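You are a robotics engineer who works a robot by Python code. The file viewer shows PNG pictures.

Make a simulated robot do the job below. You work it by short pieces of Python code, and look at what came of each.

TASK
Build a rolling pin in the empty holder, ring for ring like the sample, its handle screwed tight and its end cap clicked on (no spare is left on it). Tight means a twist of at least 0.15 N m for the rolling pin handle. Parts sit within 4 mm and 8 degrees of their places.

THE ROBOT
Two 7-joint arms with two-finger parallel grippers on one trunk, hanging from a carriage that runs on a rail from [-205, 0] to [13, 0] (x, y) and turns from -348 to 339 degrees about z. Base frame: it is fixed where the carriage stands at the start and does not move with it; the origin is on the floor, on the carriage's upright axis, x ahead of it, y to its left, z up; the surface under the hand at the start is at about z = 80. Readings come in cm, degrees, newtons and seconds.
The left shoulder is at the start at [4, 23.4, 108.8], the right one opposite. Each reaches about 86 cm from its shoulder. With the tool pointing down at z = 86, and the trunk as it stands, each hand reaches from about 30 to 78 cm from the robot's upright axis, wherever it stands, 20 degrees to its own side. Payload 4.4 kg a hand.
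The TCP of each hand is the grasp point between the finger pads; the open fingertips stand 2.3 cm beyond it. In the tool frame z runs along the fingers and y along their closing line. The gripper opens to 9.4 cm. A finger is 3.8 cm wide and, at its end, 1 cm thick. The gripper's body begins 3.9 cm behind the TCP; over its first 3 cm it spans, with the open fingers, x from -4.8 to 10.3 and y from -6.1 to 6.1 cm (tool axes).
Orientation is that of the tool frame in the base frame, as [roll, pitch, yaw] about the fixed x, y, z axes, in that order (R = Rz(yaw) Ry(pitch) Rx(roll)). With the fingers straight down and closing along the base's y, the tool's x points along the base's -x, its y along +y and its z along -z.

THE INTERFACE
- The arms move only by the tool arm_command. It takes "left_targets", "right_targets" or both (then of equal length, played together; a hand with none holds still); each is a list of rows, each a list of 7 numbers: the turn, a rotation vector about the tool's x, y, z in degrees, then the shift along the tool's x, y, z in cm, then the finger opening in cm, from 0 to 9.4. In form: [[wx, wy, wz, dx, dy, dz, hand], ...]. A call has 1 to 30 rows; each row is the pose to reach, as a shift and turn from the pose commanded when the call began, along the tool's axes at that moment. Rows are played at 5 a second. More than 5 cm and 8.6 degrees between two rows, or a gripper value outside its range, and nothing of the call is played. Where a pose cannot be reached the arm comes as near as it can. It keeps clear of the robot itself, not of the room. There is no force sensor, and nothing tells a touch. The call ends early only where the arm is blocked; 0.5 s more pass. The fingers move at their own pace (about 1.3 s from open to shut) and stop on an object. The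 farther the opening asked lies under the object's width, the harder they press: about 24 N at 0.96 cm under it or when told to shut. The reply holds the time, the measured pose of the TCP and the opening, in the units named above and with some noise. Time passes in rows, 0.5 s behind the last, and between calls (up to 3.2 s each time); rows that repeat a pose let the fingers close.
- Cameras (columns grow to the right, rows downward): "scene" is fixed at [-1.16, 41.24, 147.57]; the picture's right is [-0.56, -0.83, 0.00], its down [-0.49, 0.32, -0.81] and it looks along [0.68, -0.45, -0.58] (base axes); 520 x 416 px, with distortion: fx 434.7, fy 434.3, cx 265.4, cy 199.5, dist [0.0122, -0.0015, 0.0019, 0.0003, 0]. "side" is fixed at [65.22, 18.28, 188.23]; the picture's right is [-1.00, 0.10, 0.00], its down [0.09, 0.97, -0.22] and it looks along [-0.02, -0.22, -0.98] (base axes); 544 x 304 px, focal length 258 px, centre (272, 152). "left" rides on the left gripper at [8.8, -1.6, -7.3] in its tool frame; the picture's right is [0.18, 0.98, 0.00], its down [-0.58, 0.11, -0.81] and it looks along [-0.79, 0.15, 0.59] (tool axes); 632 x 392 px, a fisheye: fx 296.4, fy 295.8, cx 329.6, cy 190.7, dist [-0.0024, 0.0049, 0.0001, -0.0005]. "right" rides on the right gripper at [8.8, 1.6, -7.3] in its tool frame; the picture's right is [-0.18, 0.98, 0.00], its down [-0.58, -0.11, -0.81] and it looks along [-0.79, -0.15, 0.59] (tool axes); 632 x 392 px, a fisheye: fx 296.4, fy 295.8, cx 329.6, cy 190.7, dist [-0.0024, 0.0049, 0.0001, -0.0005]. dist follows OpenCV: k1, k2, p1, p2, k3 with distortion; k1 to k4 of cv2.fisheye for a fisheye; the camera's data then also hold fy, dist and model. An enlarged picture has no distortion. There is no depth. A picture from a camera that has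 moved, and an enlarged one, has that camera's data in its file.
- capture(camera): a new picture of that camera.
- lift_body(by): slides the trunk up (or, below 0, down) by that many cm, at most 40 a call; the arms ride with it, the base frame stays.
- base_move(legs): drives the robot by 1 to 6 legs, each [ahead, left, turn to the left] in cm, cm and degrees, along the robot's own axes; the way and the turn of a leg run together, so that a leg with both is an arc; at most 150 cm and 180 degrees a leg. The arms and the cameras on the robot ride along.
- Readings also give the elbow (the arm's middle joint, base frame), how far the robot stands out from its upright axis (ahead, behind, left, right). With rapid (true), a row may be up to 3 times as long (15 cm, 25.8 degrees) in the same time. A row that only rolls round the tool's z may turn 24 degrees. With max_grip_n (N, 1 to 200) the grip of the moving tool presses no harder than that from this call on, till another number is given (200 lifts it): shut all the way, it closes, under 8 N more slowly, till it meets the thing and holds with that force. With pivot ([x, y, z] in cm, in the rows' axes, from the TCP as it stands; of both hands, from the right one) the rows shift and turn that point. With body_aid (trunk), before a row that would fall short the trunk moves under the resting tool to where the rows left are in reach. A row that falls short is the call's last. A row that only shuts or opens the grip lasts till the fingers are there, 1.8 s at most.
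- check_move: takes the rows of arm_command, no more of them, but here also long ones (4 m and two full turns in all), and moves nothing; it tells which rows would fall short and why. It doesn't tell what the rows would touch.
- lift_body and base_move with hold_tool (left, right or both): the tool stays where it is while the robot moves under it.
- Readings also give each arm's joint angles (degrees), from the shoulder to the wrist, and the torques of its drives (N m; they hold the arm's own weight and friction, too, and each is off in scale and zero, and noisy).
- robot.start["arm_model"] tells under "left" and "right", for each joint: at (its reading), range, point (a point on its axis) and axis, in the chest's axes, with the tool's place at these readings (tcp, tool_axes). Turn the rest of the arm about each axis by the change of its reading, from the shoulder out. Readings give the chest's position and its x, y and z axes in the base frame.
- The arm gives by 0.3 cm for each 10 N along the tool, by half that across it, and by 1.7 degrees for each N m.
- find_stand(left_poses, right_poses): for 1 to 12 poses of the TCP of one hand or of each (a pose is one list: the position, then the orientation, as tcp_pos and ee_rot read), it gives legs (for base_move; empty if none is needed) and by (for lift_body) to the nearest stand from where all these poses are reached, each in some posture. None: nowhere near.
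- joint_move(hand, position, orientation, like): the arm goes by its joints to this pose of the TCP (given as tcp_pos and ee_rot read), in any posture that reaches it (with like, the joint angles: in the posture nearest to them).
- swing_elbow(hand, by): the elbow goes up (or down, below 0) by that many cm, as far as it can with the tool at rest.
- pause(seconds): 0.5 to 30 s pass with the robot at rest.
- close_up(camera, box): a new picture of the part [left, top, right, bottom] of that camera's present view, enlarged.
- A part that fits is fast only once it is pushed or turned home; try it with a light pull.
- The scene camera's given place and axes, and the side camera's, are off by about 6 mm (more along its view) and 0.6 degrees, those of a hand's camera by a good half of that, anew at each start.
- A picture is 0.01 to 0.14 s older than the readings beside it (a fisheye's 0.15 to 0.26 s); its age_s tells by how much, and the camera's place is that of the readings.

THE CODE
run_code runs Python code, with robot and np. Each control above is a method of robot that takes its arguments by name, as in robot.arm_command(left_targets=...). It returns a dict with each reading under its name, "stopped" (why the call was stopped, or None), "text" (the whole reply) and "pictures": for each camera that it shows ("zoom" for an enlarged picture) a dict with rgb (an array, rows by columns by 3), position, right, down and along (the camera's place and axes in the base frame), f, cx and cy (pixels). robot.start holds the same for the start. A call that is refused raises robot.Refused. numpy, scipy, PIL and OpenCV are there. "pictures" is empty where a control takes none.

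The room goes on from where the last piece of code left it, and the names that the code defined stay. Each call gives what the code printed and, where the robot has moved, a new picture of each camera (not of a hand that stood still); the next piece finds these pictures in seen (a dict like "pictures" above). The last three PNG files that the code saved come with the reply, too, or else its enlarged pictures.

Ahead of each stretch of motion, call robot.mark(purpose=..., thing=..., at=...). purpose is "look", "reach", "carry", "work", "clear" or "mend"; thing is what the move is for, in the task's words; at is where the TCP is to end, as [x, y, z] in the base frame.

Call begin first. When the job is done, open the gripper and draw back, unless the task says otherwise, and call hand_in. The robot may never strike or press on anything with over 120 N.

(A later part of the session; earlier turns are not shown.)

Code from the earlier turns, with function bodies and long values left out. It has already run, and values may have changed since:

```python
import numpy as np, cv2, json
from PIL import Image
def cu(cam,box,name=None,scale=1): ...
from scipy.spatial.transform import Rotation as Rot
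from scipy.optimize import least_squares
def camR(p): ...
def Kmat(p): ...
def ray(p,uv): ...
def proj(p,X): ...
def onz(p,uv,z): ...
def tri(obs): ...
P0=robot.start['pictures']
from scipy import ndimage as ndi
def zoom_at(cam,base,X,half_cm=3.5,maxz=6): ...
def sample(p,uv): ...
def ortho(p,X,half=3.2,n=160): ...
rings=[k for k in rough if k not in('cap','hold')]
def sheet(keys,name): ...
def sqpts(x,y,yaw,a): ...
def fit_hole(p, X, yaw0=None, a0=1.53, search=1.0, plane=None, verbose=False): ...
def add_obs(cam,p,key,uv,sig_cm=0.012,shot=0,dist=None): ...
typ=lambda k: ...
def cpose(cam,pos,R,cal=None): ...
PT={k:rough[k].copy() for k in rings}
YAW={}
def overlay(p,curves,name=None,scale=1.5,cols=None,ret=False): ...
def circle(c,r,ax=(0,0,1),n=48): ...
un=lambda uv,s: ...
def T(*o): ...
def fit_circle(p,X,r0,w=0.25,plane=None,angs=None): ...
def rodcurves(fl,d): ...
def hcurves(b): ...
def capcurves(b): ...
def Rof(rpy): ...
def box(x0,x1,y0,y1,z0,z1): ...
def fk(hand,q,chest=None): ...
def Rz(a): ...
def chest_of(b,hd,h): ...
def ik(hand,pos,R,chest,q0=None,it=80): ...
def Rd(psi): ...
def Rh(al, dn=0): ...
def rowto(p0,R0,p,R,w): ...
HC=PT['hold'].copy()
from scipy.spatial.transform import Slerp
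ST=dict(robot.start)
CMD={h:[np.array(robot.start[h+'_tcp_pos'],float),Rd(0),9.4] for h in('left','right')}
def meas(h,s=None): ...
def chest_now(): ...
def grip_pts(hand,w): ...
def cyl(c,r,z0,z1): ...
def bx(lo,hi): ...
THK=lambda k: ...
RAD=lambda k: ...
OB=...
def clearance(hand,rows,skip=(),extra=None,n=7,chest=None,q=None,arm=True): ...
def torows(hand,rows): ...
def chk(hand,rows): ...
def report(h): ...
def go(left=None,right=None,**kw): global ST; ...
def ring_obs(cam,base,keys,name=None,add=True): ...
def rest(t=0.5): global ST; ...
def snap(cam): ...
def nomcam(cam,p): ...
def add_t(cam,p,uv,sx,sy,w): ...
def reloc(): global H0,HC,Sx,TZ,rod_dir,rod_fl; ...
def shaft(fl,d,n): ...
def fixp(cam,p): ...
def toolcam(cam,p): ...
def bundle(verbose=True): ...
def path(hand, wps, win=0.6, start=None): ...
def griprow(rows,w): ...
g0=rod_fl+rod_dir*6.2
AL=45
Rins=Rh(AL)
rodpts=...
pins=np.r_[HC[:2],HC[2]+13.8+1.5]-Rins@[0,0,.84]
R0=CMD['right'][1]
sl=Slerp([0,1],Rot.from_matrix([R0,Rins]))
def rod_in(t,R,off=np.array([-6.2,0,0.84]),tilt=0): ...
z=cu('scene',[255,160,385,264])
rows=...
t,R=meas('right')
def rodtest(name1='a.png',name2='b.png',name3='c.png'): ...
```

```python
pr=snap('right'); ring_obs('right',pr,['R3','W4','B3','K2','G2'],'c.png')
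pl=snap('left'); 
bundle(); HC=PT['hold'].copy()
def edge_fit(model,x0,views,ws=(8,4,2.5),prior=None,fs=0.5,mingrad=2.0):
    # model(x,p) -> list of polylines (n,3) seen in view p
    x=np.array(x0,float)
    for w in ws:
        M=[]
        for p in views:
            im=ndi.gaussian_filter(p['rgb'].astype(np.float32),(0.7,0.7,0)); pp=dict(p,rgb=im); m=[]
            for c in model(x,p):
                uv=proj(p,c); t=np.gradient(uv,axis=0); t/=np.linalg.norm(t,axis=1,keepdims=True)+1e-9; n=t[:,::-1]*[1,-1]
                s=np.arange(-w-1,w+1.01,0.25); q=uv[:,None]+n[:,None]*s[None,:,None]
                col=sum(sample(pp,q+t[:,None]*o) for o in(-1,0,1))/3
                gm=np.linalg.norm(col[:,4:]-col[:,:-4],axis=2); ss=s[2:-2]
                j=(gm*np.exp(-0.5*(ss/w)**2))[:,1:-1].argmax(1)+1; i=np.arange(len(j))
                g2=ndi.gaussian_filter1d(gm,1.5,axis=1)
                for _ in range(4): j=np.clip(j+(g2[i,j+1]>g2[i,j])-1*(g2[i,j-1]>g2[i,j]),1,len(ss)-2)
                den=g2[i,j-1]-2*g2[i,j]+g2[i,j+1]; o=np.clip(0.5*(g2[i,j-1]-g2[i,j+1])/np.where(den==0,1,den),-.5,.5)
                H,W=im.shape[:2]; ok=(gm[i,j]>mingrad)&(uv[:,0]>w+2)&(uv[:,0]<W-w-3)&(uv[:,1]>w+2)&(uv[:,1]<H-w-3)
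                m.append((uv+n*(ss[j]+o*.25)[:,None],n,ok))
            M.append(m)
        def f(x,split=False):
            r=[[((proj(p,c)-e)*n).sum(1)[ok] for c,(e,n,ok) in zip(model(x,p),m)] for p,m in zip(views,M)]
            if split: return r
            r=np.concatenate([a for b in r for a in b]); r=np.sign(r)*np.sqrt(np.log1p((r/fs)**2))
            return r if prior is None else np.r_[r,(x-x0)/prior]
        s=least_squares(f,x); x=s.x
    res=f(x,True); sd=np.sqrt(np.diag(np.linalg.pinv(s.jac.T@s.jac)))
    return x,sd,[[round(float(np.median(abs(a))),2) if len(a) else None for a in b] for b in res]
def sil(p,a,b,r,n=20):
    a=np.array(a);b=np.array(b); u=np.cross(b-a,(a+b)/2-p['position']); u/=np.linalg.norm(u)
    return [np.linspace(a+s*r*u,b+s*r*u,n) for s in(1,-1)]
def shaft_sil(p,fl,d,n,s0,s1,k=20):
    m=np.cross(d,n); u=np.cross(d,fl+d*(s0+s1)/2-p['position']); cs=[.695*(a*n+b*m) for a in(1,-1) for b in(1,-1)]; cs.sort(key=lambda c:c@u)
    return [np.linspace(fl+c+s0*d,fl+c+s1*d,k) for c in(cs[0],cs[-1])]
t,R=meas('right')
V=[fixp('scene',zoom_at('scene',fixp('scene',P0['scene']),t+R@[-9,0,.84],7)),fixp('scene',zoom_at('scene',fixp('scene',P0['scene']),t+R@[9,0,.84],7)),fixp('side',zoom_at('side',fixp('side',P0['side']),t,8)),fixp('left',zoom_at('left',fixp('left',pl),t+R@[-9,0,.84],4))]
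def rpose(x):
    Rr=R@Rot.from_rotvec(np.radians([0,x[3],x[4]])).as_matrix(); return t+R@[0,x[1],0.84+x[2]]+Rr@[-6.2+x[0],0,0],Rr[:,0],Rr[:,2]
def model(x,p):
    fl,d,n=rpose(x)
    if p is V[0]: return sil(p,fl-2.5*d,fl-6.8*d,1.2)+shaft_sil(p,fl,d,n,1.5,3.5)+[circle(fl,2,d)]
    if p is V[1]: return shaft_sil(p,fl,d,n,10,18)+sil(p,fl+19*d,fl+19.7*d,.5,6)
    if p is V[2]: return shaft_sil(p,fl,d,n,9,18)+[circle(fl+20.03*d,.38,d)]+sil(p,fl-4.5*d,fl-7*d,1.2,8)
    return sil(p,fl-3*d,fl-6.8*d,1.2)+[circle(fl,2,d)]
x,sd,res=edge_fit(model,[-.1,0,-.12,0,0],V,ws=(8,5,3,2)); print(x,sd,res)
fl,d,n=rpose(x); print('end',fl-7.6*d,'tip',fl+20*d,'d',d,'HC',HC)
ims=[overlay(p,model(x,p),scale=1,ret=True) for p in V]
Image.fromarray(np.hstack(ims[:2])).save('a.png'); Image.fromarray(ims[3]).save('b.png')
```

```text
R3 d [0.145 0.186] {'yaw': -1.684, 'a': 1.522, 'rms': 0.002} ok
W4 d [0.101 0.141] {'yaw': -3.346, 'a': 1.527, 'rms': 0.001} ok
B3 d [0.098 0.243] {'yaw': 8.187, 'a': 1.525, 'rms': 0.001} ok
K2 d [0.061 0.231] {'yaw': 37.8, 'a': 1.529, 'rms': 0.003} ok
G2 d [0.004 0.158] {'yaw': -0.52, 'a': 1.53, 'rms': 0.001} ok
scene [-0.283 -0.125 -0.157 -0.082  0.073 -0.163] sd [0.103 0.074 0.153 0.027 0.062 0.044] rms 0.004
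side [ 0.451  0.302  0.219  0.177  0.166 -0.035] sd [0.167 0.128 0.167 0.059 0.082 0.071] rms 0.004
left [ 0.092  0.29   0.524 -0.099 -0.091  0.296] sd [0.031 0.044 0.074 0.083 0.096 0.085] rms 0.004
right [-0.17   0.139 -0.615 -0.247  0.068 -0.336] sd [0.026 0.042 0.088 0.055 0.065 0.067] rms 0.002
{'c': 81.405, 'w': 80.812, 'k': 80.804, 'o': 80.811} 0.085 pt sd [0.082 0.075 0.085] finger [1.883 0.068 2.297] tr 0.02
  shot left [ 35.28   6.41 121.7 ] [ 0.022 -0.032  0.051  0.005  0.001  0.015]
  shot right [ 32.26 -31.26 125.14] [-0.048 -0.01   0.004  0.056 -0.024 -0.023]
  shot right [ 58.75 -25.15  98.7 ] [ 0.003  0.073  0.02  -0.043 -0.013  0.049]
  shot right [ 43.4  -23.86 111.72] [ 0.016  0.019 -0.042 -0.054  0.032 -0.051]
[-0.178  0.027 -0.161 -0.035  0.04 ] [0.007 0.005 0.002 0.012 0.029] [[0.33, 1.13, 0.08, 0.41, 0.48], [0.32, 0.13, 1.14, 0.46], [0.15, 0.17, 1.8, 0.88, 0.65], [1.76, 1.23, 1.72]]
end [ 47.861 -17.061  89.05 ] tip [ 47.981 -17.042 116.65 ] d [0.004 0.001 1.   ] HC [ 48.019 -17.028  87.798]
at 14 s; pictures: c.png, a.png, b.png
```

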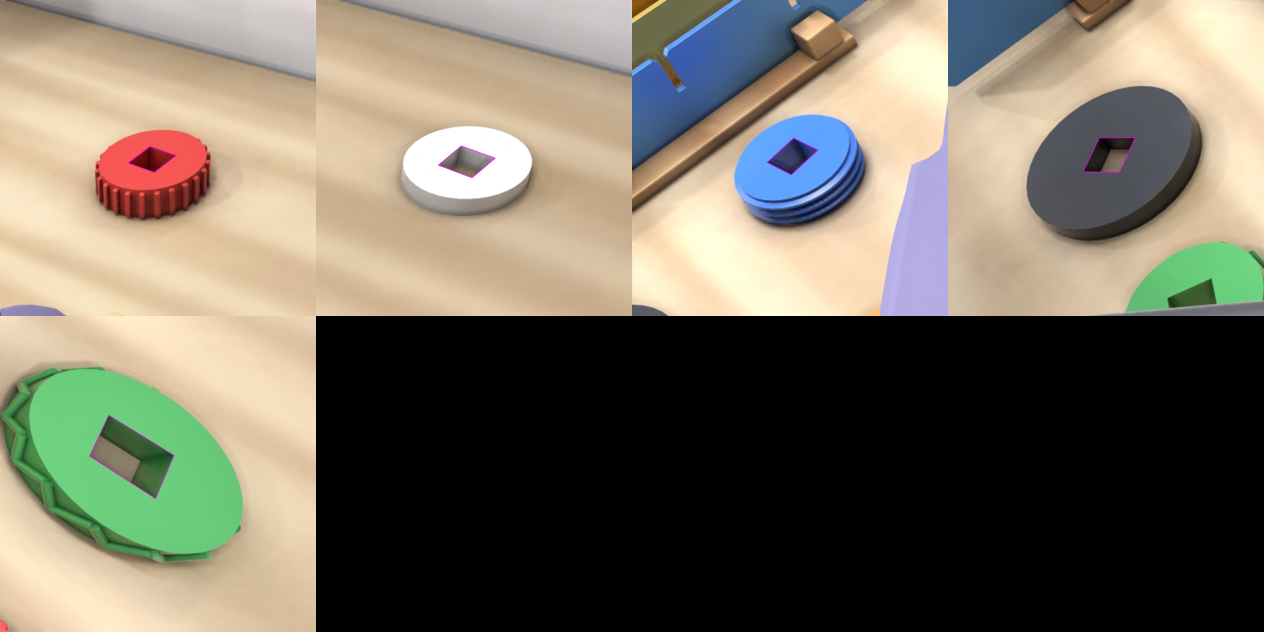

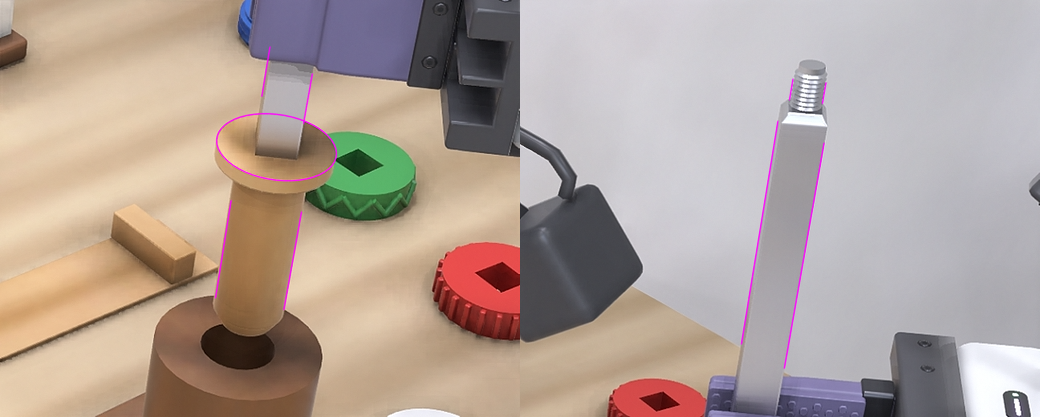

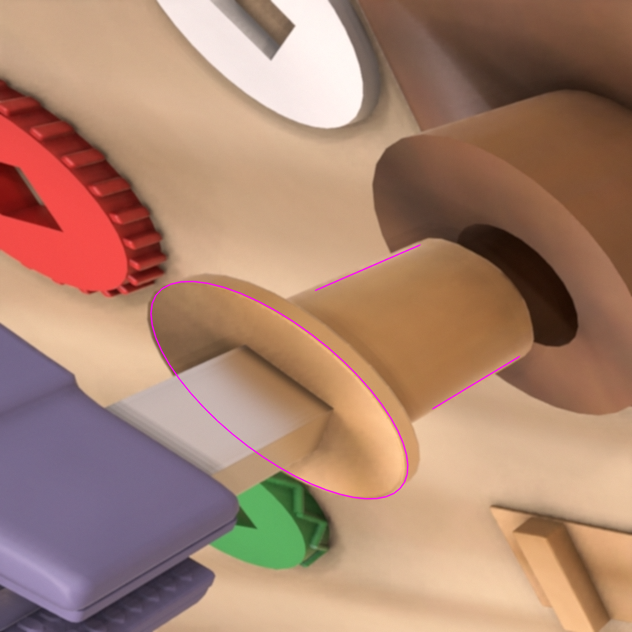

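```python
p,Rc,_=CMD['right']; R2=Rot.from_euler('y',-0.2,degrees=True).as_matrix()@Rc
rows=path('right',[(p+[.11,.03,-.6],R2,None,3),(p+[.11,.03,-2.5],None,None,4),(p+[.11,.03,-7.3],None,None,6),(p+[.11,.03,-8.2],None,None,2.5)])
s=go(right=rows); rest()
t,R=meas('right')
z=fixp('scene',zoom_at('scene',fixp('scene',P0['scene']),HC+[0,0,2],6)); fl,d,n=rpose(x); print(fl)
overlay(z,rodcurves(fl,d)[:2]+[circle(HC,2.97)],'a.png',2)
```

```text
right t 17.1 tcp [ 47.52 -17.63  94.88] err [-0.02 -0.03  0.02] [-0.12  0.36 -0.1 ] w 1.37 q [73.6, 66.6, -98.6, 130.0, -51.4, -25.1, -56.7] elbow [20.26, -56.77, 103.65] chest [0.06, -0.01, 109.0] tq [10.21, 3.53, 7.24, 3.56, -0.65, -0.72, 0.01]
TEXT ["right joints allow a turn about the tool's z of: [360.0, -140.0]"]
[ 48.004 -17.159  88.482]
at 18 s; pictures: scene, right, side, a.png
```

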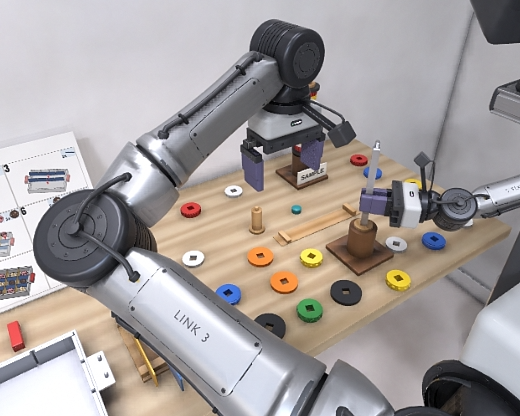

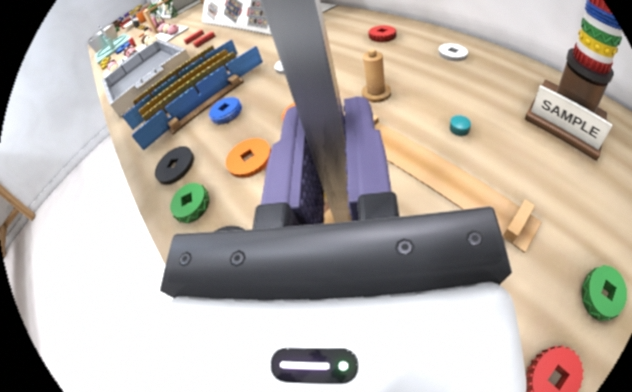

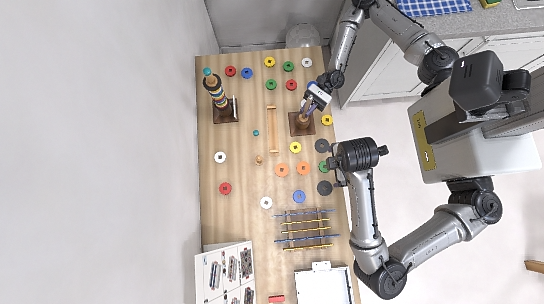

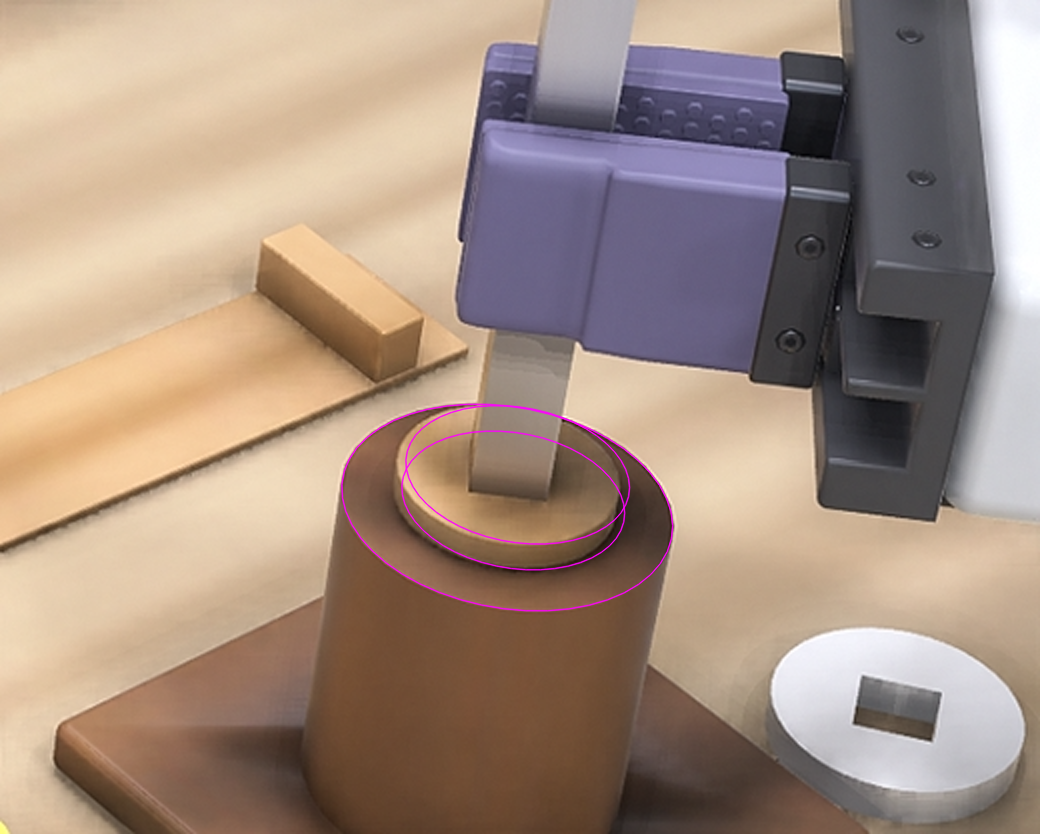

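```python
HC=PT['hold'].copy()
for k in rings: OB[k]=cyl(PT[k],RAD(k),80,80+THK(k))
OB.pop('rodl',None); OB['cradle']=bx([59,-28,80],[62.8,-3.5,81.7]); OB['holder']=cyl(HC,3,80,88.4); OB['rod']=cyl(HC,1.0,88,108.45)
top=lambda z:np.r_[HC[:2],z]
for psi in(-45,45):
    pk=YAW['K2']-(90 if psi<0 else 0)
    rows=[(np.r_[PT['K2'][:2],82.5],Rd(pk),8),(np.r_[PT['K2'][:2],100],Rd(pk),8),(top(113)+[-2,7,0],Rd(psi),8),(top(112),Rd(psi),8),(top(105.5),Rd(psi),8)]
    print(psi); chk('left',rows)
    q=np.array(ST['left_joint angles'])
    for p,R,w in rows: q,e,pts=ik('left',p,R,chest_now(),q); print('   ',q.round(0),round(e,2),pts[3].round(0))
p,Rc,_=CMD['right']
for psi in(-45,45):
    for pk in ([-5] if psi<0 else [-5,85]):
        rows=[(p-Rc[:,2]*6,Rc,6),(np.r_[PT['R2'][:2],92],Rd(pk),8),(np.r_[PT['R2'][:2],82.5],Rd(pk),8),(np.r_[PT['R2'][:2],100],Rd(pk),8),(top(113)+[0,-7,0],Rd(psi),8),(top(112),Rd(psi),8),(top(105.5),Rd(psi),8)]
        print(psi,pk); chk('right',rows)
        q=np.array(ST['right_joint angles'])
        for p_,R,w in rows: q,e,pts=ik('right',p_,R,chest_now(),q); print('   ',q.round(0),round(e,2),pts[3].round(0))
```

```text
-45
check: every row is in reach
    [ 76.  37. -91. 119.  75. -87.  30.] 0.0 [ 35.  44. 101.]
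    [106.  37. -96. 121. 103. -87.  30.] 0.0 [ 35.  44. 117.]
    [123.   1. -99.  81. 124. -88.  32.] 0.0 [ 36.  21. 129.]
    [ 120.  -11. -100.   64.  123.  -90.   27.] 0.0 [ 36.  13. 127.]
    [112. -10. -98.  70. 114. -87.  32.] 0.0 [ 38.  14. 122.]
45
check: every row is in reach
    [ 76.  37. -91. 119.  75. -87. 120.] 0.0 [ 35.  44. 101.]
    [106.  37. -96. 121. 103. -87. 120.] 0.0 [ 35.  44. 117.]
    [123.   1. -99.  81. 124. -88. 122.] 0.0 [ 36.  21. 129.]
    [ 120.  -11. -100.   64.  123.  -90.  117.] 0.0 [ 36.  13. 127.]
    [112. -10. -98.  70. 114. -87. 122.] 0.0 [ 38.  14. 122.]
-45 -5
check: every row is in reach
    [ 68.  77. -96. 135. -65. -22. -46.] 0.0 [ 14. -59. 104.]
    [ 161.   11. -147.  134. -164.  -33.  -22.] 48.36 [ 18. -29. 143.]
    [ 150.   14. -147.  132. -164.  -18.  -30.] 49.54 [ 25. -31. 139.]
    [ 170.   15. -147.  128. -164.  -51.   -8.] 47.26 [ 13. -32. 145.]
    [ 170.    9. -147.  112. -164.  -67.   50.] 32.29 [ 13. -28. 145.]
    [ 167.   -1. -147.  110. -164.  -61.   52.] 26.35 [ 15. -21. 145.]
    [ 163.   -3. -147.  116. -164.  -50.   49.] 26.53 [ 18. -20. 144.]
45 -5
check: every row is in reach
    [ 68.  77. -96. 135. -65. -22. -46.] 0.0 [ 14. -59. 104.]
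    [ 161.   11. -147.  134. -164.  -33.  -22.] 48.36 [ 18. -29. 143.]
    [ 150.   14. -147.  132. -164.  -18.  -30.] 49.54 [ 25. -31. 139.]
    [ 170.   15. -147.  128. -164.  -51.   -8.] 47.26 [ 13. -32. 145.]
    [ 170.    9. -147.  112. -164.  -67.  -40.] 32.29 [ 13. -28. 145.]
    [ 167.   -1. -147.  110. -164.  -61.  -38.] 26.35 [ 15. -21. 145.]
    [ 163.   -3. -147.  116. -164.  -50.  -41.] 26.52 [ 18. -20. 144.]
45 85
check: right hand would fall short: row 5 (row 5: joint 7 at its end (1 is at the shoulder); short by 9.8 cm and 187.0 degrees; another posture of the arm reaches the last pose; with body_aid the robot looks for a place from which the rows are in reach)
    [ 68.  77. -96. 135. -65. -22. -46.] 0.0 [ 14. -59. 104.]
    [ 93.  62. -95. 104.  91. -87. -43.] 0.0 [ 24. -55. 110.]
    [ 84.  61. -99. 102.  84. -77. -43.] 0.0 [ 25. -55. 106.]
    [ 114.   60. -110.  103.  101.  -88.  -44.] 0.0 [ 24. -54. 117.]
    [ 132.   45. -113.  104.  119.  -91.    7.] 0.0 [ 26. -48. 127.]
    [ 129.   37. -112.  103.  121.  -87.   15.] 0.0 [ 29. -44. 128.]
    [ 122.   39. -111.  108.  113.  -83.   18.] 0.0 [ 31. -45. 124.]
at 18 s; pictures: scene, side
```

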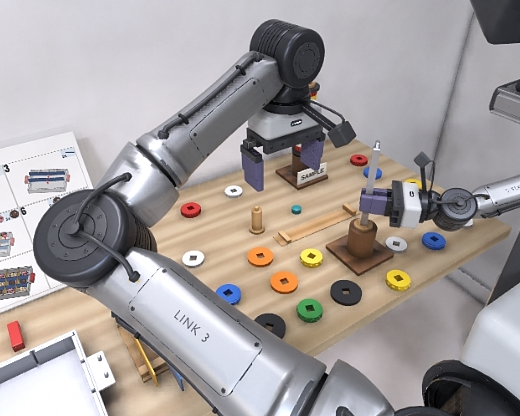

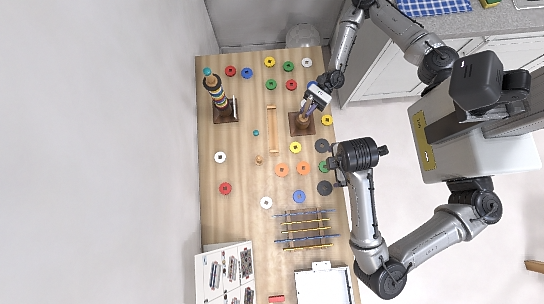

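```python
p,Rc,_=CMD['right']; ch=chest_now()
pb=p-Rc[:,2]*5.0+[0,0,0.5]
qa,e,_=ik('right',pb,Rc,ch,np.array(ST['right_joint angles']))
hov=np.r_[PT['R2'][:2],88.5]; Rh2=Rd(YAW['R2']+90)
qb,e,_=ik('right',hov,Rh2,ch,np.array([90,58,-97,104,88,-85,-43.])); print(qa.round(0),qb.round(0))
wps=[(pb,Rc,6.6,10)]
for u in np.linspace(0,1,7)[1:-1]:
    q=qa+(qb-qa)*u; q[0]+=14*np.sin(np.pi*u); q[5]-=6*np.sin(np.pi*u); pp,RR,_,_=fk('right',q,ch); RR=Rot.from_matrix(RR).as_matrix(); wps.append((pp,RR,None,18,40)); print(pp.round(1),RR[:,2].round(2))
wps.append((hov,Rh2,None,18,40))
rowsR=path('right',wps,start=(p,Rc,6.6)); q=clearance('right',rowsR)
chk('right',rowsR[1::2]+[(np.r_[PT['R2'][:2],82.5],Rh2,8),(np.r_[PT['R2'][:2],100],Rh2,8),(top(113)+[0,-7,0],Rd(45),8),(top(112),Rd(45),8),(top(105.5),Rd(45),8)])
```

```text
[ 70.  76. -96. 135. -61. -22. -49.] [ 90.  62. -97. 104.  88. -83. -43.]
[ 51.8 -26.2 101.3] [0.9  0.43 0.09]
[ 56.9 -31.8 104.8] [0.99 0.11 0.01]
[ 59.1 -36.3 104.2] [ 0.96 -0.14 -0.23]
[ 58.7 -38.4  99.6] [ 0.78 -0.24 -0.58]
[ 55.5 -38.   93.4] [ 0.44 -0.18 -0.88]
26 rows; clear: [('rod', (1.02, 'finger', 5)), ('holder', (4.08, 'body', 0)), ('R2', (4.85, 'finger', 25)), ('G2', (5.3, 'finger', 25)), ('B2', (5.56, 'finger', 25)), ('table', (6.2, 'finger', 25)), ('G1', (7.0, 'finger', 25))] other (22.88, 'finger', 0)
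  q end [ 85.  62. -90. 104.  86. -86. -43.] elbow [ 24. -55. 107.] ikerr 0.0
check: right hand would fall short: row 16 (row 16: joint 7 at its end (1 is at the shoulder); short by 9.9 cm and 187.0 degrees; another posture of the arm reaches the last pose; with body_aid the robot looks for a place from which the rows are in reach)
at 18 s; pictures: scene, side
```

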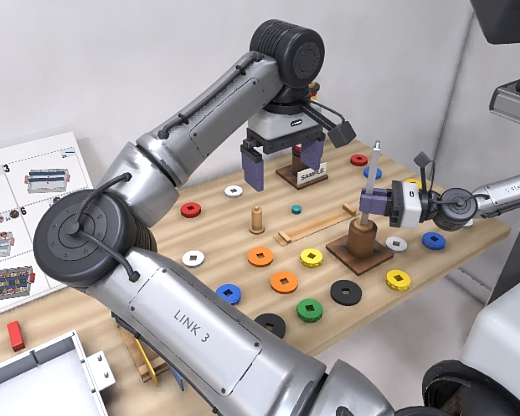

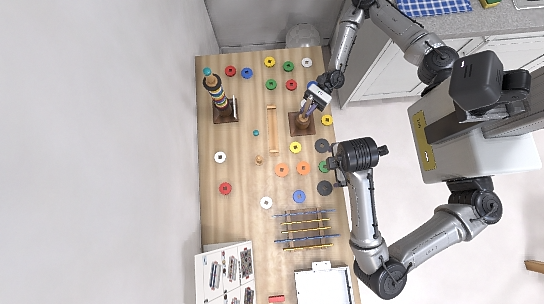

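```python
def torows(hand,rows):
    p0,R0,_=CMD[hand]; out=[]; prev=np.zeros(3)
    for p,R,w in rows:
        r=np.array(rowto(p0,R0,p,R,min(9.4,max(0,w))),float); a=np.linalg.norm(r[:3])
        if a>1e-6: r[:3]=min([r[:3]*(1+k*360/a) for k in(-1,0,1)],key=lambda v:np.linalg.norm(v-prev))
        prev=r[:3].copy(); out.append([float(v) for v in r])
    return out
def qtrace(hand,rows,step=3):
    q=np.array(ST[hand+'_joint angles'])
    for i,(p_,R,w) in enumerate(rows):
        q,e,pts=ik(hand,p_,R,chest_now(),q,40)
        if i%step==0 or i==len(rows)-1: print('  ',i,p_.round(1),q.round(0),round(e,2),pts[3].round(0))
sl=Slerp([0,1],Rot.from_matrix([Rc,Rh2]))
pb=p-Rc[:,2]*4.5
rowsR=path('right',[(pb,Rc,6.6,10),([47.5,-29,96],sl(0.42).as_matrix(),None,18,40),(hov,Rh2,None,18,40)],start=(p,Rc,6.6)); q=clearance('right',rowsR); qtrace('right',rowsR,2)
chk('right',rowsR[1::2]+[(np.r_[PT['R2'][:2],82.5],Rh2,8),(np.r_[PT['R2'][:2],100],Rh2,8),(top(113)+[0,-7,0],Rd(45),8),(top(112),Rd(45),8),(top(105.5),Rd(45),8)])
```

```text
25 rows; clear: [('rod', (2.05, 'finger', 6)), ('holder', (4.07, 'body', 0)), ('R2', (4.85, 'finger', 24)), ('G2', (5.3, 'finger', 24)), ('B2', (5.56, 'finger', 24)), ('table', (6.2, 'finger', 24)), ('G1', (7.0, 'finger', 24))] other (22.89, 'finger', 0)
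  q end [ 90.  62. -98. 104.  88. -83. -43.] elbow [ 25. -55. 109.] ikerr 0.0
   0 [ 47.5 -17.7  94.9] [ 73.  67. -98. 130. -52. -25. -56.] 0.0 [ 21. -57. 104.]
   2 [ 45.6 -19.6  94.9] [ 71.  72. -97. 133. -57. -24. -53.] 0.0 [ 18. -58. 104.]
   4 [ 44.8 -21.9  95. ] [ 73.  75. -99. 136. -46. -27. -57.] 0.0 [ 16. -59. 105.]
   6 [ 45.6 -23.9  95.3] [  79.   76. -102.  139.  -24.  -35.  -63.] 0.0 [ 16. -59. 106.]
   8 [ 46.3 -25.9  95.6] [  83.   76. -103.  140.   -5.  -44.  -66.] 0.0 [ 16. -59. 107.]
   10 [ 47.1 -27.9  95.8] [  88.   76. -102.  140.   12.  -52.  -65.] 0.0 [ 16. -59. 108.]
   12 [ 47.7 -29.5  95.4] [  91.   74. -101.  138.   27.  -60.  -62.] 0.0 [ 18. -59. 109.]
   14 [ 48.3 -30.7  94.1] [  92.   71. -100.  134.   40.  -67.  -57.] 0.0 [ 19. -58. 109.]
   16 [ 48.8 -31.8  92.8] [ 93.  69. -99. 129.  52. -72. -53.] 0.0 [ 21. -57. 109.]
   18 [ 49.3 -33.   91.4] [ 93.  66. -98. 122.  64. -76. -49.] 0.0 [ 22. -57. 109.]
   20 [ 49.9 -34.1  90.1] [ 92.  64. -98. 115.  75. -79. -46.] 0.0 [ 23. -56. 109.]
   22 [ 50.4 -35.2  88.9] [ 91.  62. -98. 106.  86. -82. -43.] 0.0 [ 24. -55. 109.]
   24 [ 50.5 -35.5  88.5] [ 90.  62. -98. 104.  88. -83. -43.] 0.0 [ 25. -55. 109.]
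check: every row is in reach
at 18 s; pictures: scene, side
```

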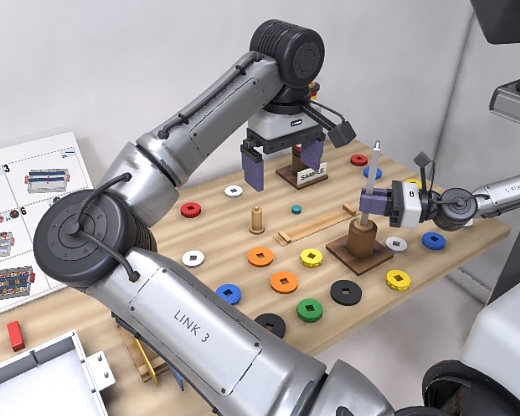

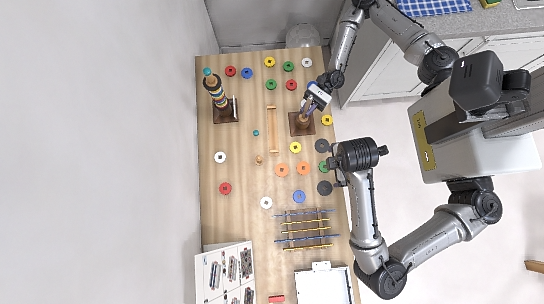

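```python
robot.mark(purpose='clear',thing='rolling pin rod',at=[float(v) for v in hov])
s=go(right=[(p,Rc,6.6)]+rowsR)
rowsL=path('left',[(np.r_[PT['K2'][:2],89],Rd(YAW['K2']),8.0,20)])
q=clearance('left',rowsL)
robot.mark(purpose='reach',thing='first black ring',at=[float(PT['K2'][0]),float(PT['K2'][1]),82.5])
s=go(left=rowsL); rest()
```

```text
right t 24.1 tcp [ 50.66 -35.51  88.48] err [ 0.14  0.03 -0.02] [-0.01 -0.1   0.  ] w 6.63 q [89.9, 61.7, -96.9, 103.8, 88.3, -83.1, -42.8] elbow [24.34, -54.97, 108.6] chest [0.07, -0.01, 109.0] tq [13.1, 0.34, 7.51, 0.08, -0.04, -0.07, -0.12]
TEXT ["right joints allow a turn about the tool's z of: [210.0, -130.0]"]
10 rows; clear: [('rack', (1.63, 'body', 9)), ('G3', (5.67, 'finger', 9)), ('K2', (5.95, 'finger', 9)), ('table', (6.7, 'finger', 9)), ('O2', (7.13, 'finger', 9)), ('B3', (7.79, 'finger', 9)), ('K1', (11.69, 'finger', 9))] other (33.61, 'cam', 4)
  q end [ 102.   35. -111.  122.   91.  -73.  122.] elbow [ 36.  43. 115.] ikerr 0.0
left t 26.4 tcp [42.07 12.   88.84] err [ 0.16  0.14 -0.16] [-0.08 -0.06 -0.11] w 7.99 q [86.1, 37.8, -91.7, 121.7, 85.1, -88.1, 121.7] elbow [35.3, 44.1, 106.5] chest [0.03, 0.05, 108.71] tq [14.79, 1.46, 5.66, 0.43, -0.04, 0.01, 0.14]
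TEXT ["left joints allow a turn about the tool's z of: [290.0, -50.0]"]
at 27 s; pictures: scene, right, left, side
```

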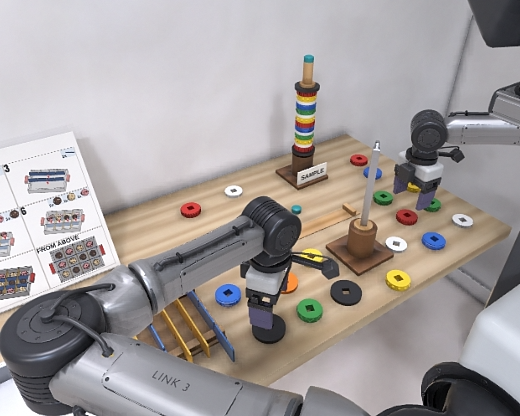

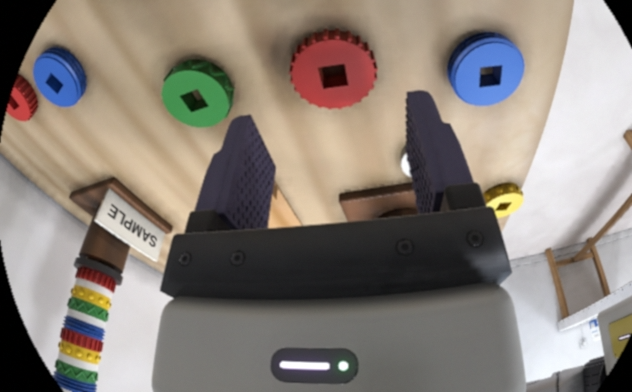

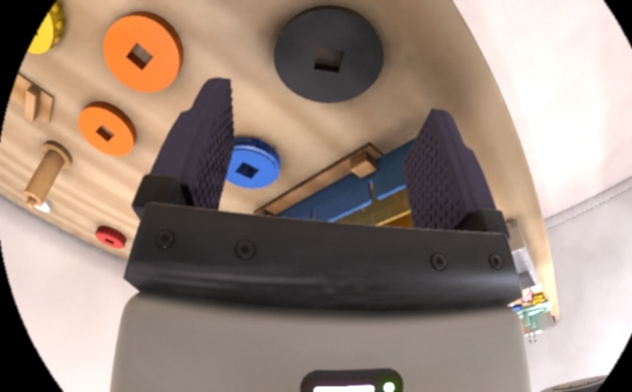

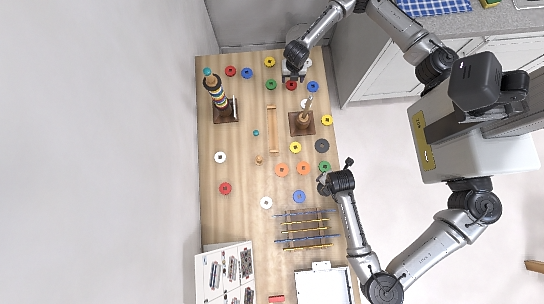

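```python
pl=snap('left'); pr=snap('right'); print(pl['position'],pr['position'])
ring_obs('left',pl,['K2','O2','O1','B3','R3']); ring_obs('right',pr,['R2','B2','G2','B1','Y2'])
bundle(); HC=PT['hold'].copy(); print(HC)
cu('scene',[255,45,365,190],'a.png',2)
SC=fixp('scene',P0['scene']); SD=fixp('side',P0['side'])
zt_sc=fixp('scene',zoom_at('scene',SC,top(105),3)); zt_sd=fixp('side',zoom_at('side',SD,top(104),3))
def rodtop(x,p,lo=None):
    # x: cx,cy at chamfer start, z of chamfer start, yaw, tilt x, tilt y (deg)
    d=np.array([np.radians(x[4]),np.radians(x[5]),1]); d/=np.linalg.norm(d); n=Rz(x[3])[:,0]; n=n-d*(n@d); m=np.cross(d,n); c=np.array(x[:3])
    sq=lambda h,a:np.array([c+h*d+a*(i*n+j*m) for i,j in[(1,1),(-1,1),(-1,-1),(1,-1),(1,1)]])
    return [sq(0,.7),sq(.3,.55),circle(c+1.72*d,.38,d)]+[np.array([v,v-8*d]) for v in sq(0,.7)[:4]]
xr=[HC[0],HC[1],106.7,45,0,0]
overlay(zt_sc,rodtop(xr,zt_sc),'b.png',2); overlay(zt_sd,rodtop(xr,zt_sd),'c.png',2)
```

```text
[35.82  5.24 96.37] [ 48.22 -44.1   95.79]
K2 d [-0.116  0.113] {'yaw': 37.762, 'a': 1.536, 'rms': 0.002} ok
O2 d [-0.102  0.103] {'yaw': -8.527, 'a': 1.527, 'rms': 0.001} ok
O1 d [-0.088  0.112] {'yaw': -15.296, 'a': 1.521, 'rms': 0.004} ok
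B3 d [-0.093  0.127] {'yaw': 8.216, 'a': 1.531, 'rms': 0.001} ok
R3 d [-0.075  0.118] {'yaw': -1.695, 'a': 1.516, 'rms': 0.004} ok
R2 d [ 0.067 -0.001] {'yaw': -4.901, 'a': 1.533, 'rms': 0.0} ok
B2 d [0.057 0.007] {'yaw': 0.971, 'a': 1.53, 'rms': 0.001} ok
G2 d [0.075 0.004] {'yaw': -0.452, 'a': 1.534, 'rms': 0.0} ok
B1 d [ 0.091 -0.014] {'yaw': 10.6, 'a': 1.506, 'rms': 0.008} ok
Y2 d [0.038 0.05 ] {'yaw': -11.032, 'a': 1.53, 'rms': 0.002} ok
scene [-0.257 -0.102 -0.244 -0.08   0.039 -0.187] sd [0.093 0.068 0.121 0.027 0.054 0.038] rms 0.004
side [ 0.478  0.334  0.142  0.174  0.154 -0.075] sd [0.16  0.123 0.139 0.058 0.079 0.061] rms 0.004
left [ 0.08   0.288  0.522 -0.094 -0.064  0.272] sd [0.027 0.041 0.066 0.067 0.076 0.068] rms 0.004
right [-0.17   0.138 -0.612 -0.242  0.087 -0.364] sd [0.025 0.039 0.076 0.051 0.059 0.058] rms 0.002
{'c': 81.389, 'w': 80.795, 'k': 80.785, 'o': 80.795} 0.066 pt sd [0.06  0.064 0.067] finger [1.882 0.068 2.301] tr 0.02
  shot left [ 35.28   6.41 121.7 ] [ 0.063 -0.031  0.024  0.     0.008  0.016]
  shot right [ 32.26 -31.26 125.14] [-0.056  0.003 -0.012  0.051 -0.01  -0.019]
  shot right [ 58.75 -25.15  98.7 ] [-0.001  0.081  0.033 -0.052 -0.006  0.053]
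  shot right [ 43.4  -23.86 111.72] [ 0.004  0.016 -0.046 -0.064 -0.005 -0.057]
  shot left [35.82  5.24 96.37] [-0.098 -0.016  0.02   0.012 -0.027 -0.013]
  shot right [ 48.22 -44.1   95.79] [ 0.041 -0.016  0.009  0.023  0.023 -0.001]
[ 48.016 -17.013  87.787]
2.87 times; it has an f, cx and cy of its own (417, 520, 3)
at 27 s; pictures: a.png, b.png, c.png
```

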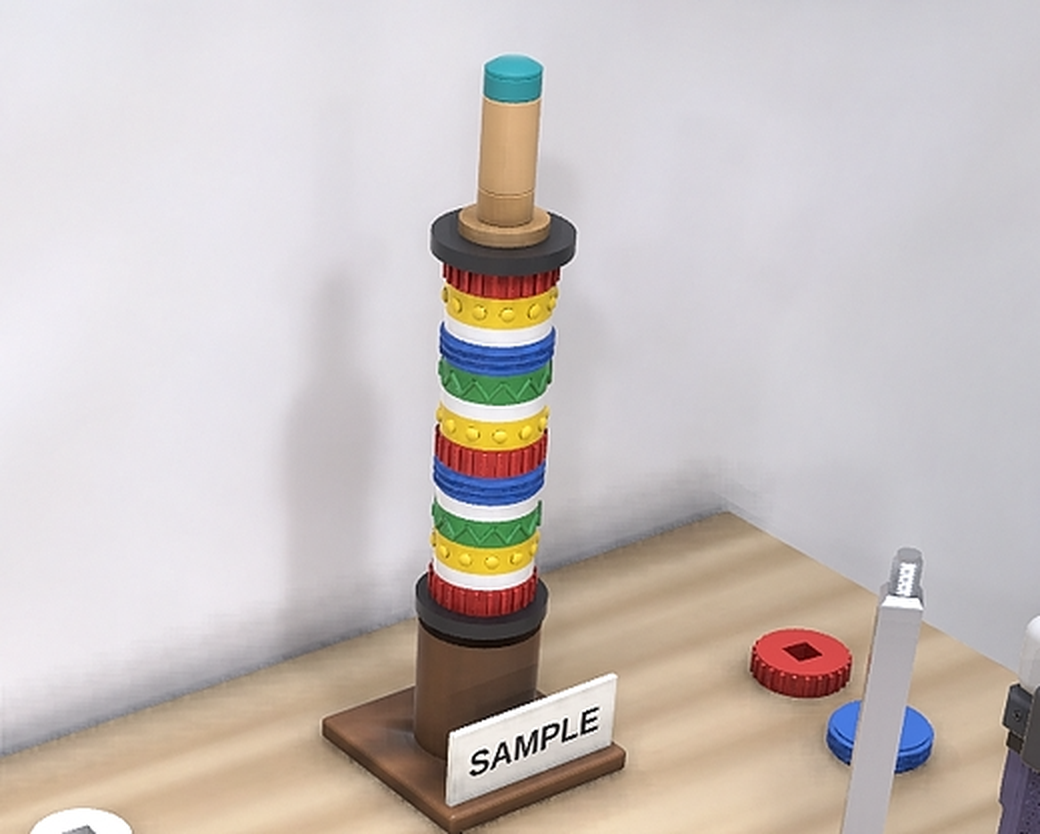

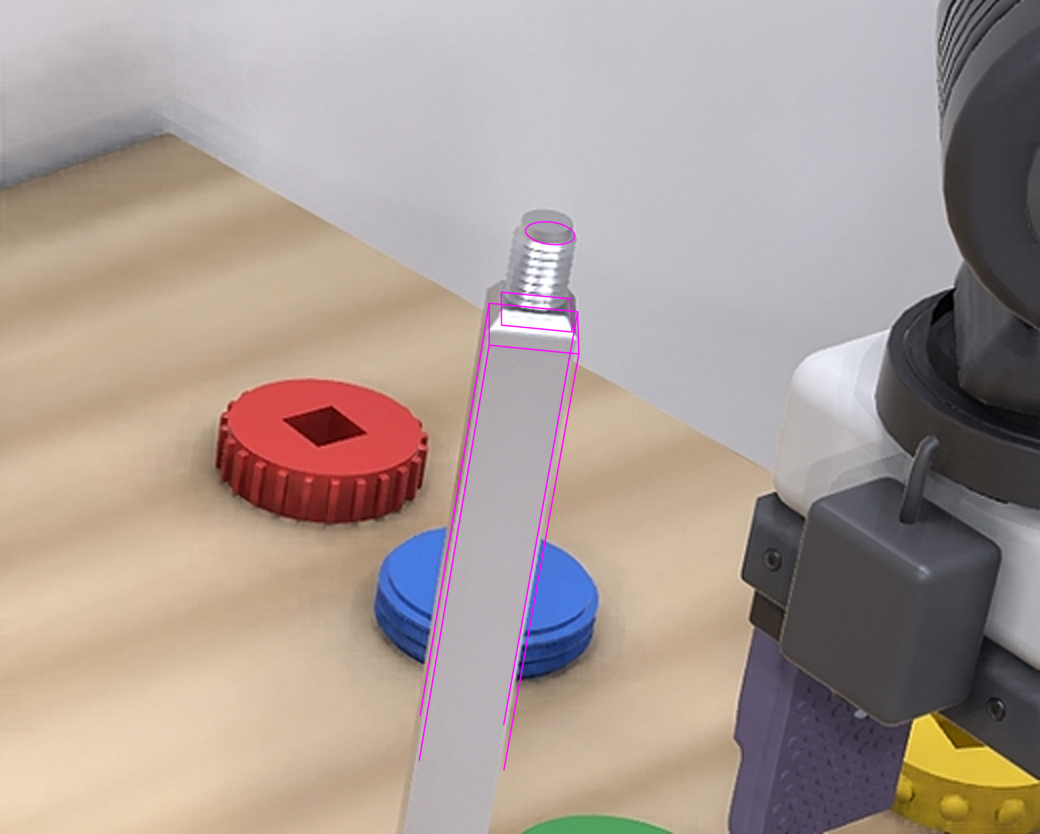

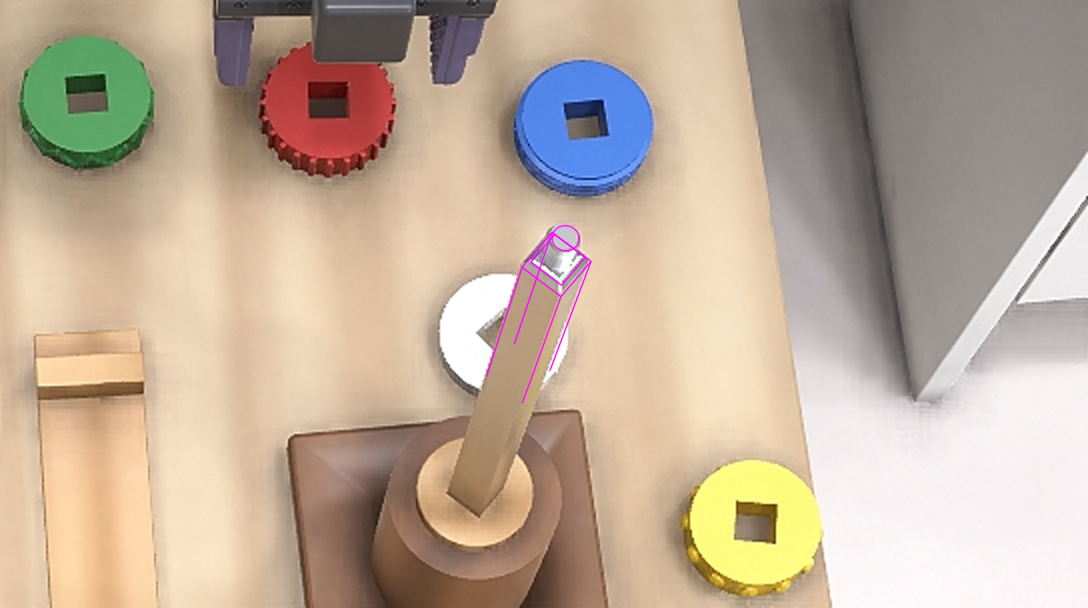

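```python
def rframe(x):
    d=np.array([np.radians(x[4]),np.radians(x[5]),1]); d/=np.linalg.norm(d); n=Rz(x[3])[:,0]; n=n-d*(n@d); n/=np.linalg.norm(n); return np.array(x[:3]),d,n,np.cross(d,n)
def rodtop(x,p=None):
    c,d,n,m=rframe(x)
    sq=lambda h,a:np.array([c+h*d+a*(i*n+j*m) for i,j in[(1,1),(-1,1),(-1,-1),(1,-1),(1,1)]])
    return [sq(0,.7),sq(.4,.55),circle(c+1.8*d,.38,d)]+[np.array([v,v-8*d]) for v in sq(0,.7)[:4]]
tipc=T((zt_sc,(548,221),2),(zt_sd,(561,237),2))
zb_sc=fixp('scene',zoom_at('scene',SC,top(92),5))
def near_corner(p,c,d,n,m,s0,s1,k=15):
    cs=[.69*(a*n+b*m) for a in(1,-1) for b in(1,-1)]; v=max(cs,key=lambda v:v@(p['position']-c)); return np.linspace(c+v+s0*d,c+v+s1*d,k)
def model(x,p):
    c,d,n,m=rframe(x)
    if p is zt_sc: return shaft_sil(p,c,d,n,-8,-.3)+[circle(c+1.8*d,.38,d,16)]
    if p is zb_sc: return shaft_sil(p,c,d,n,-17,-9)+[circle(c-x[6]*d,2,d)]
    return shaft_sil(p,c,d,n,-17,-.5,40)+[circle(c-x[6]*d,2,d),circle(c+1.8*d,.38,d,16),near_corner(p,c,d,n,m,-17,-1)]
V=[zt_sc,zb_sc,zt_sd]
xr,sd,res=edge_fit(model,[tipc[0],tipc[1],tipc[2]-1.8,45,0,0,18.25],V,ws=(5,3,2,1.5)); print(xr,sd,res)
Image.fromarray(np.hstack([overlay(p,model(xr,p),scale=1.3,ret=True) for p in V[:2]])).save('a.png'); overlay(zt_sd,model(xr,zt_sd),'c.png',2)
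zz=fixp('scene',cu('scene',[364,138,390,159])); overlay(zz,rodtop(xr),'b.png',1.5)
```

```text
[ 48.136 -17.021 108.557] [0.036 0.036]
[ 48.095 -16.998 106.806  45.41   -0.001   0.     18.428] [0.004 0.005 0.006 0.162 0.021 0.027 0.01 ] [[0.06, 0.07, 0.14], [0.07, 0.08, 0.15], [0.1, 0.11, 0.17, 0.1, 0.2]]
15.35 times; it has an f, cx and cy of its own (417, 520, 3)
at 27 s; pictures: a.png, c.png, b.png
```

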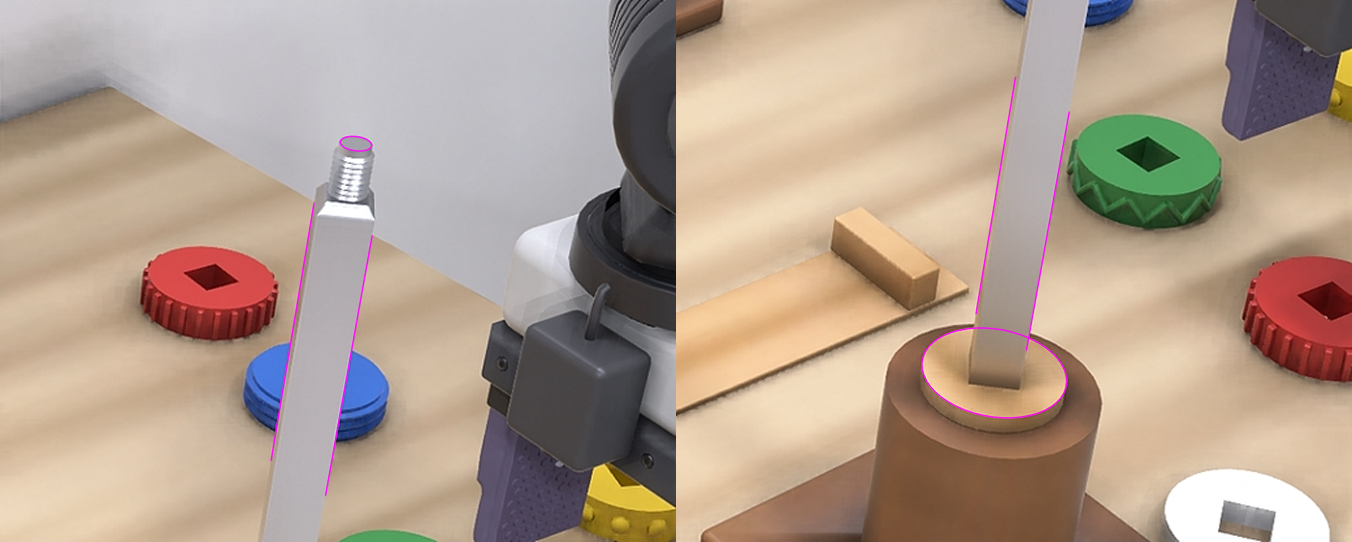

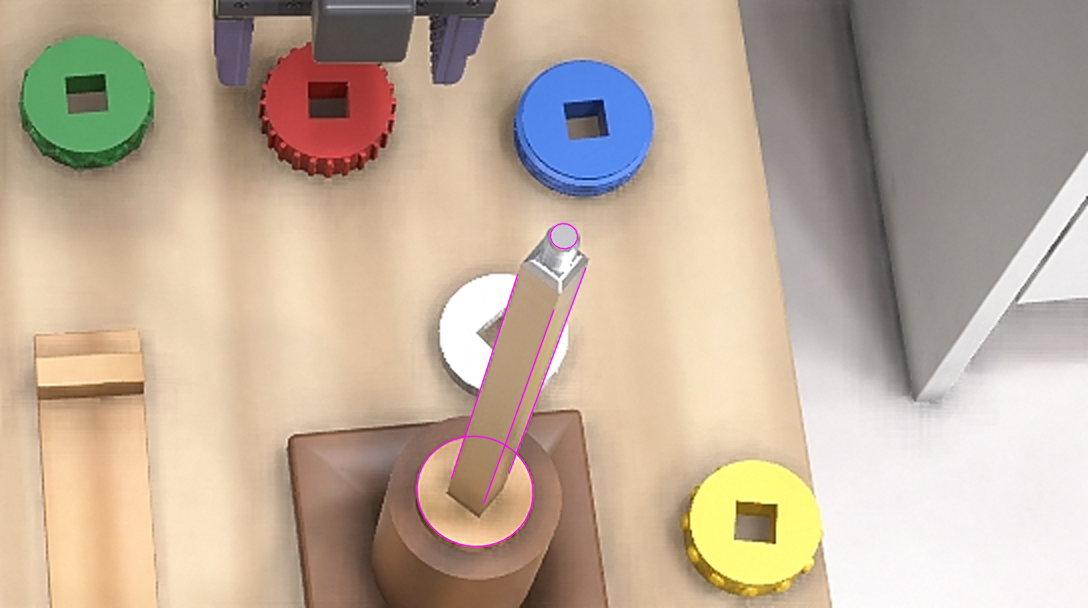

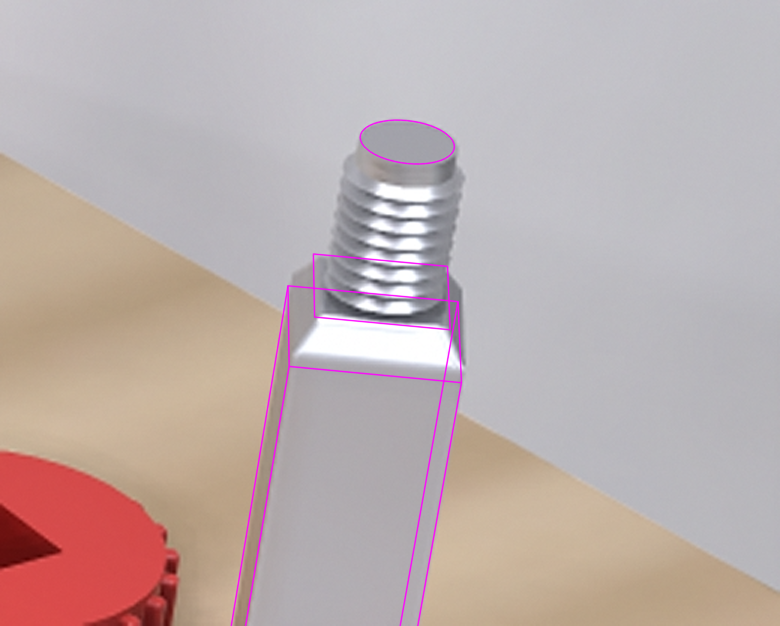

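```python
def tcp_vis(cam,p):
    a=fixp(cam,p); b=toolcam(cam,p); R=camR(a).T@camR(b); return a['position']-R@b['position'],R
def rv(R): return np.degrees(Rot.from_matrix(R).as_rotvec())
for h,p_ in(('left',pl),('right',pr)):
    t,R=tcp_vis(h,p_); print(h,'vis-cmd',t-CMD[h][0],rv(R@CMD[h][1].T),'read-cmd',meas(h)[0]-CMD[h][0],rv(meas(h)[1]@CMD[h][1].T))
    t2,R2,_,_=fk(h,ST[h+'_joint angles'],chest_now()); print('   fk-cmd',t2-CMD[h][0],rv(R2@CMD[h][1].T))
ZG=82.48
t,R=tcp_vis('left',pl); off=t-CMD['left'][0]
tgt=np.r_[PT['K2'][:2],ZG]-off
rows=griprow(path('left',[(tgt+[0,0,1.5],None,None,9),(tgt,None,None,5)]),0); clearance('left',[(p,R,8) for p,R,w in rows],skip=('K2',))
print(onz(SC,[(235,360)],80),onz(fixp('left',pl),[(372,145),(256,213)],80.5))
```

```text
left vis-cmd [-0.039 -0.025  0.04 ] [-0.129 -0.085 -0.104] read-cmd [ 0.155  0.128 -0.12 ] [-0.079 -0.061 -0.107]
   fk-cmd [ 0.039  0.068 -0.039] [-0.047 -0.031 -0.132]
right vis-cmd [ 0.051  0.086 -0.022] [ 0.016 -0.105  0.167] read-cmd [0.147 0.035 0.   ] [-0.009 -0.1    0.101]
   fk-cmd [0.065 0.077 0.04 ] [ 0.117 -0.145  0.03 ]
9 rows; clear: [('table', (0.14, 'finger', 7)), ('rack', (1.3, 'body', 8)), ('G3', (2.05, 'finger', 4)), ('O2', (3.95, 'finger', 7)), ('B3', (5.66, 'finger', 4)), ('K1', (10.0, 'finger', 7)), ('O1', (10.73, 'finger', 8))] other (33.87, 'upper', 0)
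  q end [ 82.  37. -98. 120.  78. -82. 121.] elbow [ 35.  44. 104.] ikerr 0.0
[[39.754 20.473 80.   ]] [[44.342 19.467 80.5  ]
 [58.823 19.472 80.5  ]]
at 27 s; pictures: none, as the robot has not moved
```

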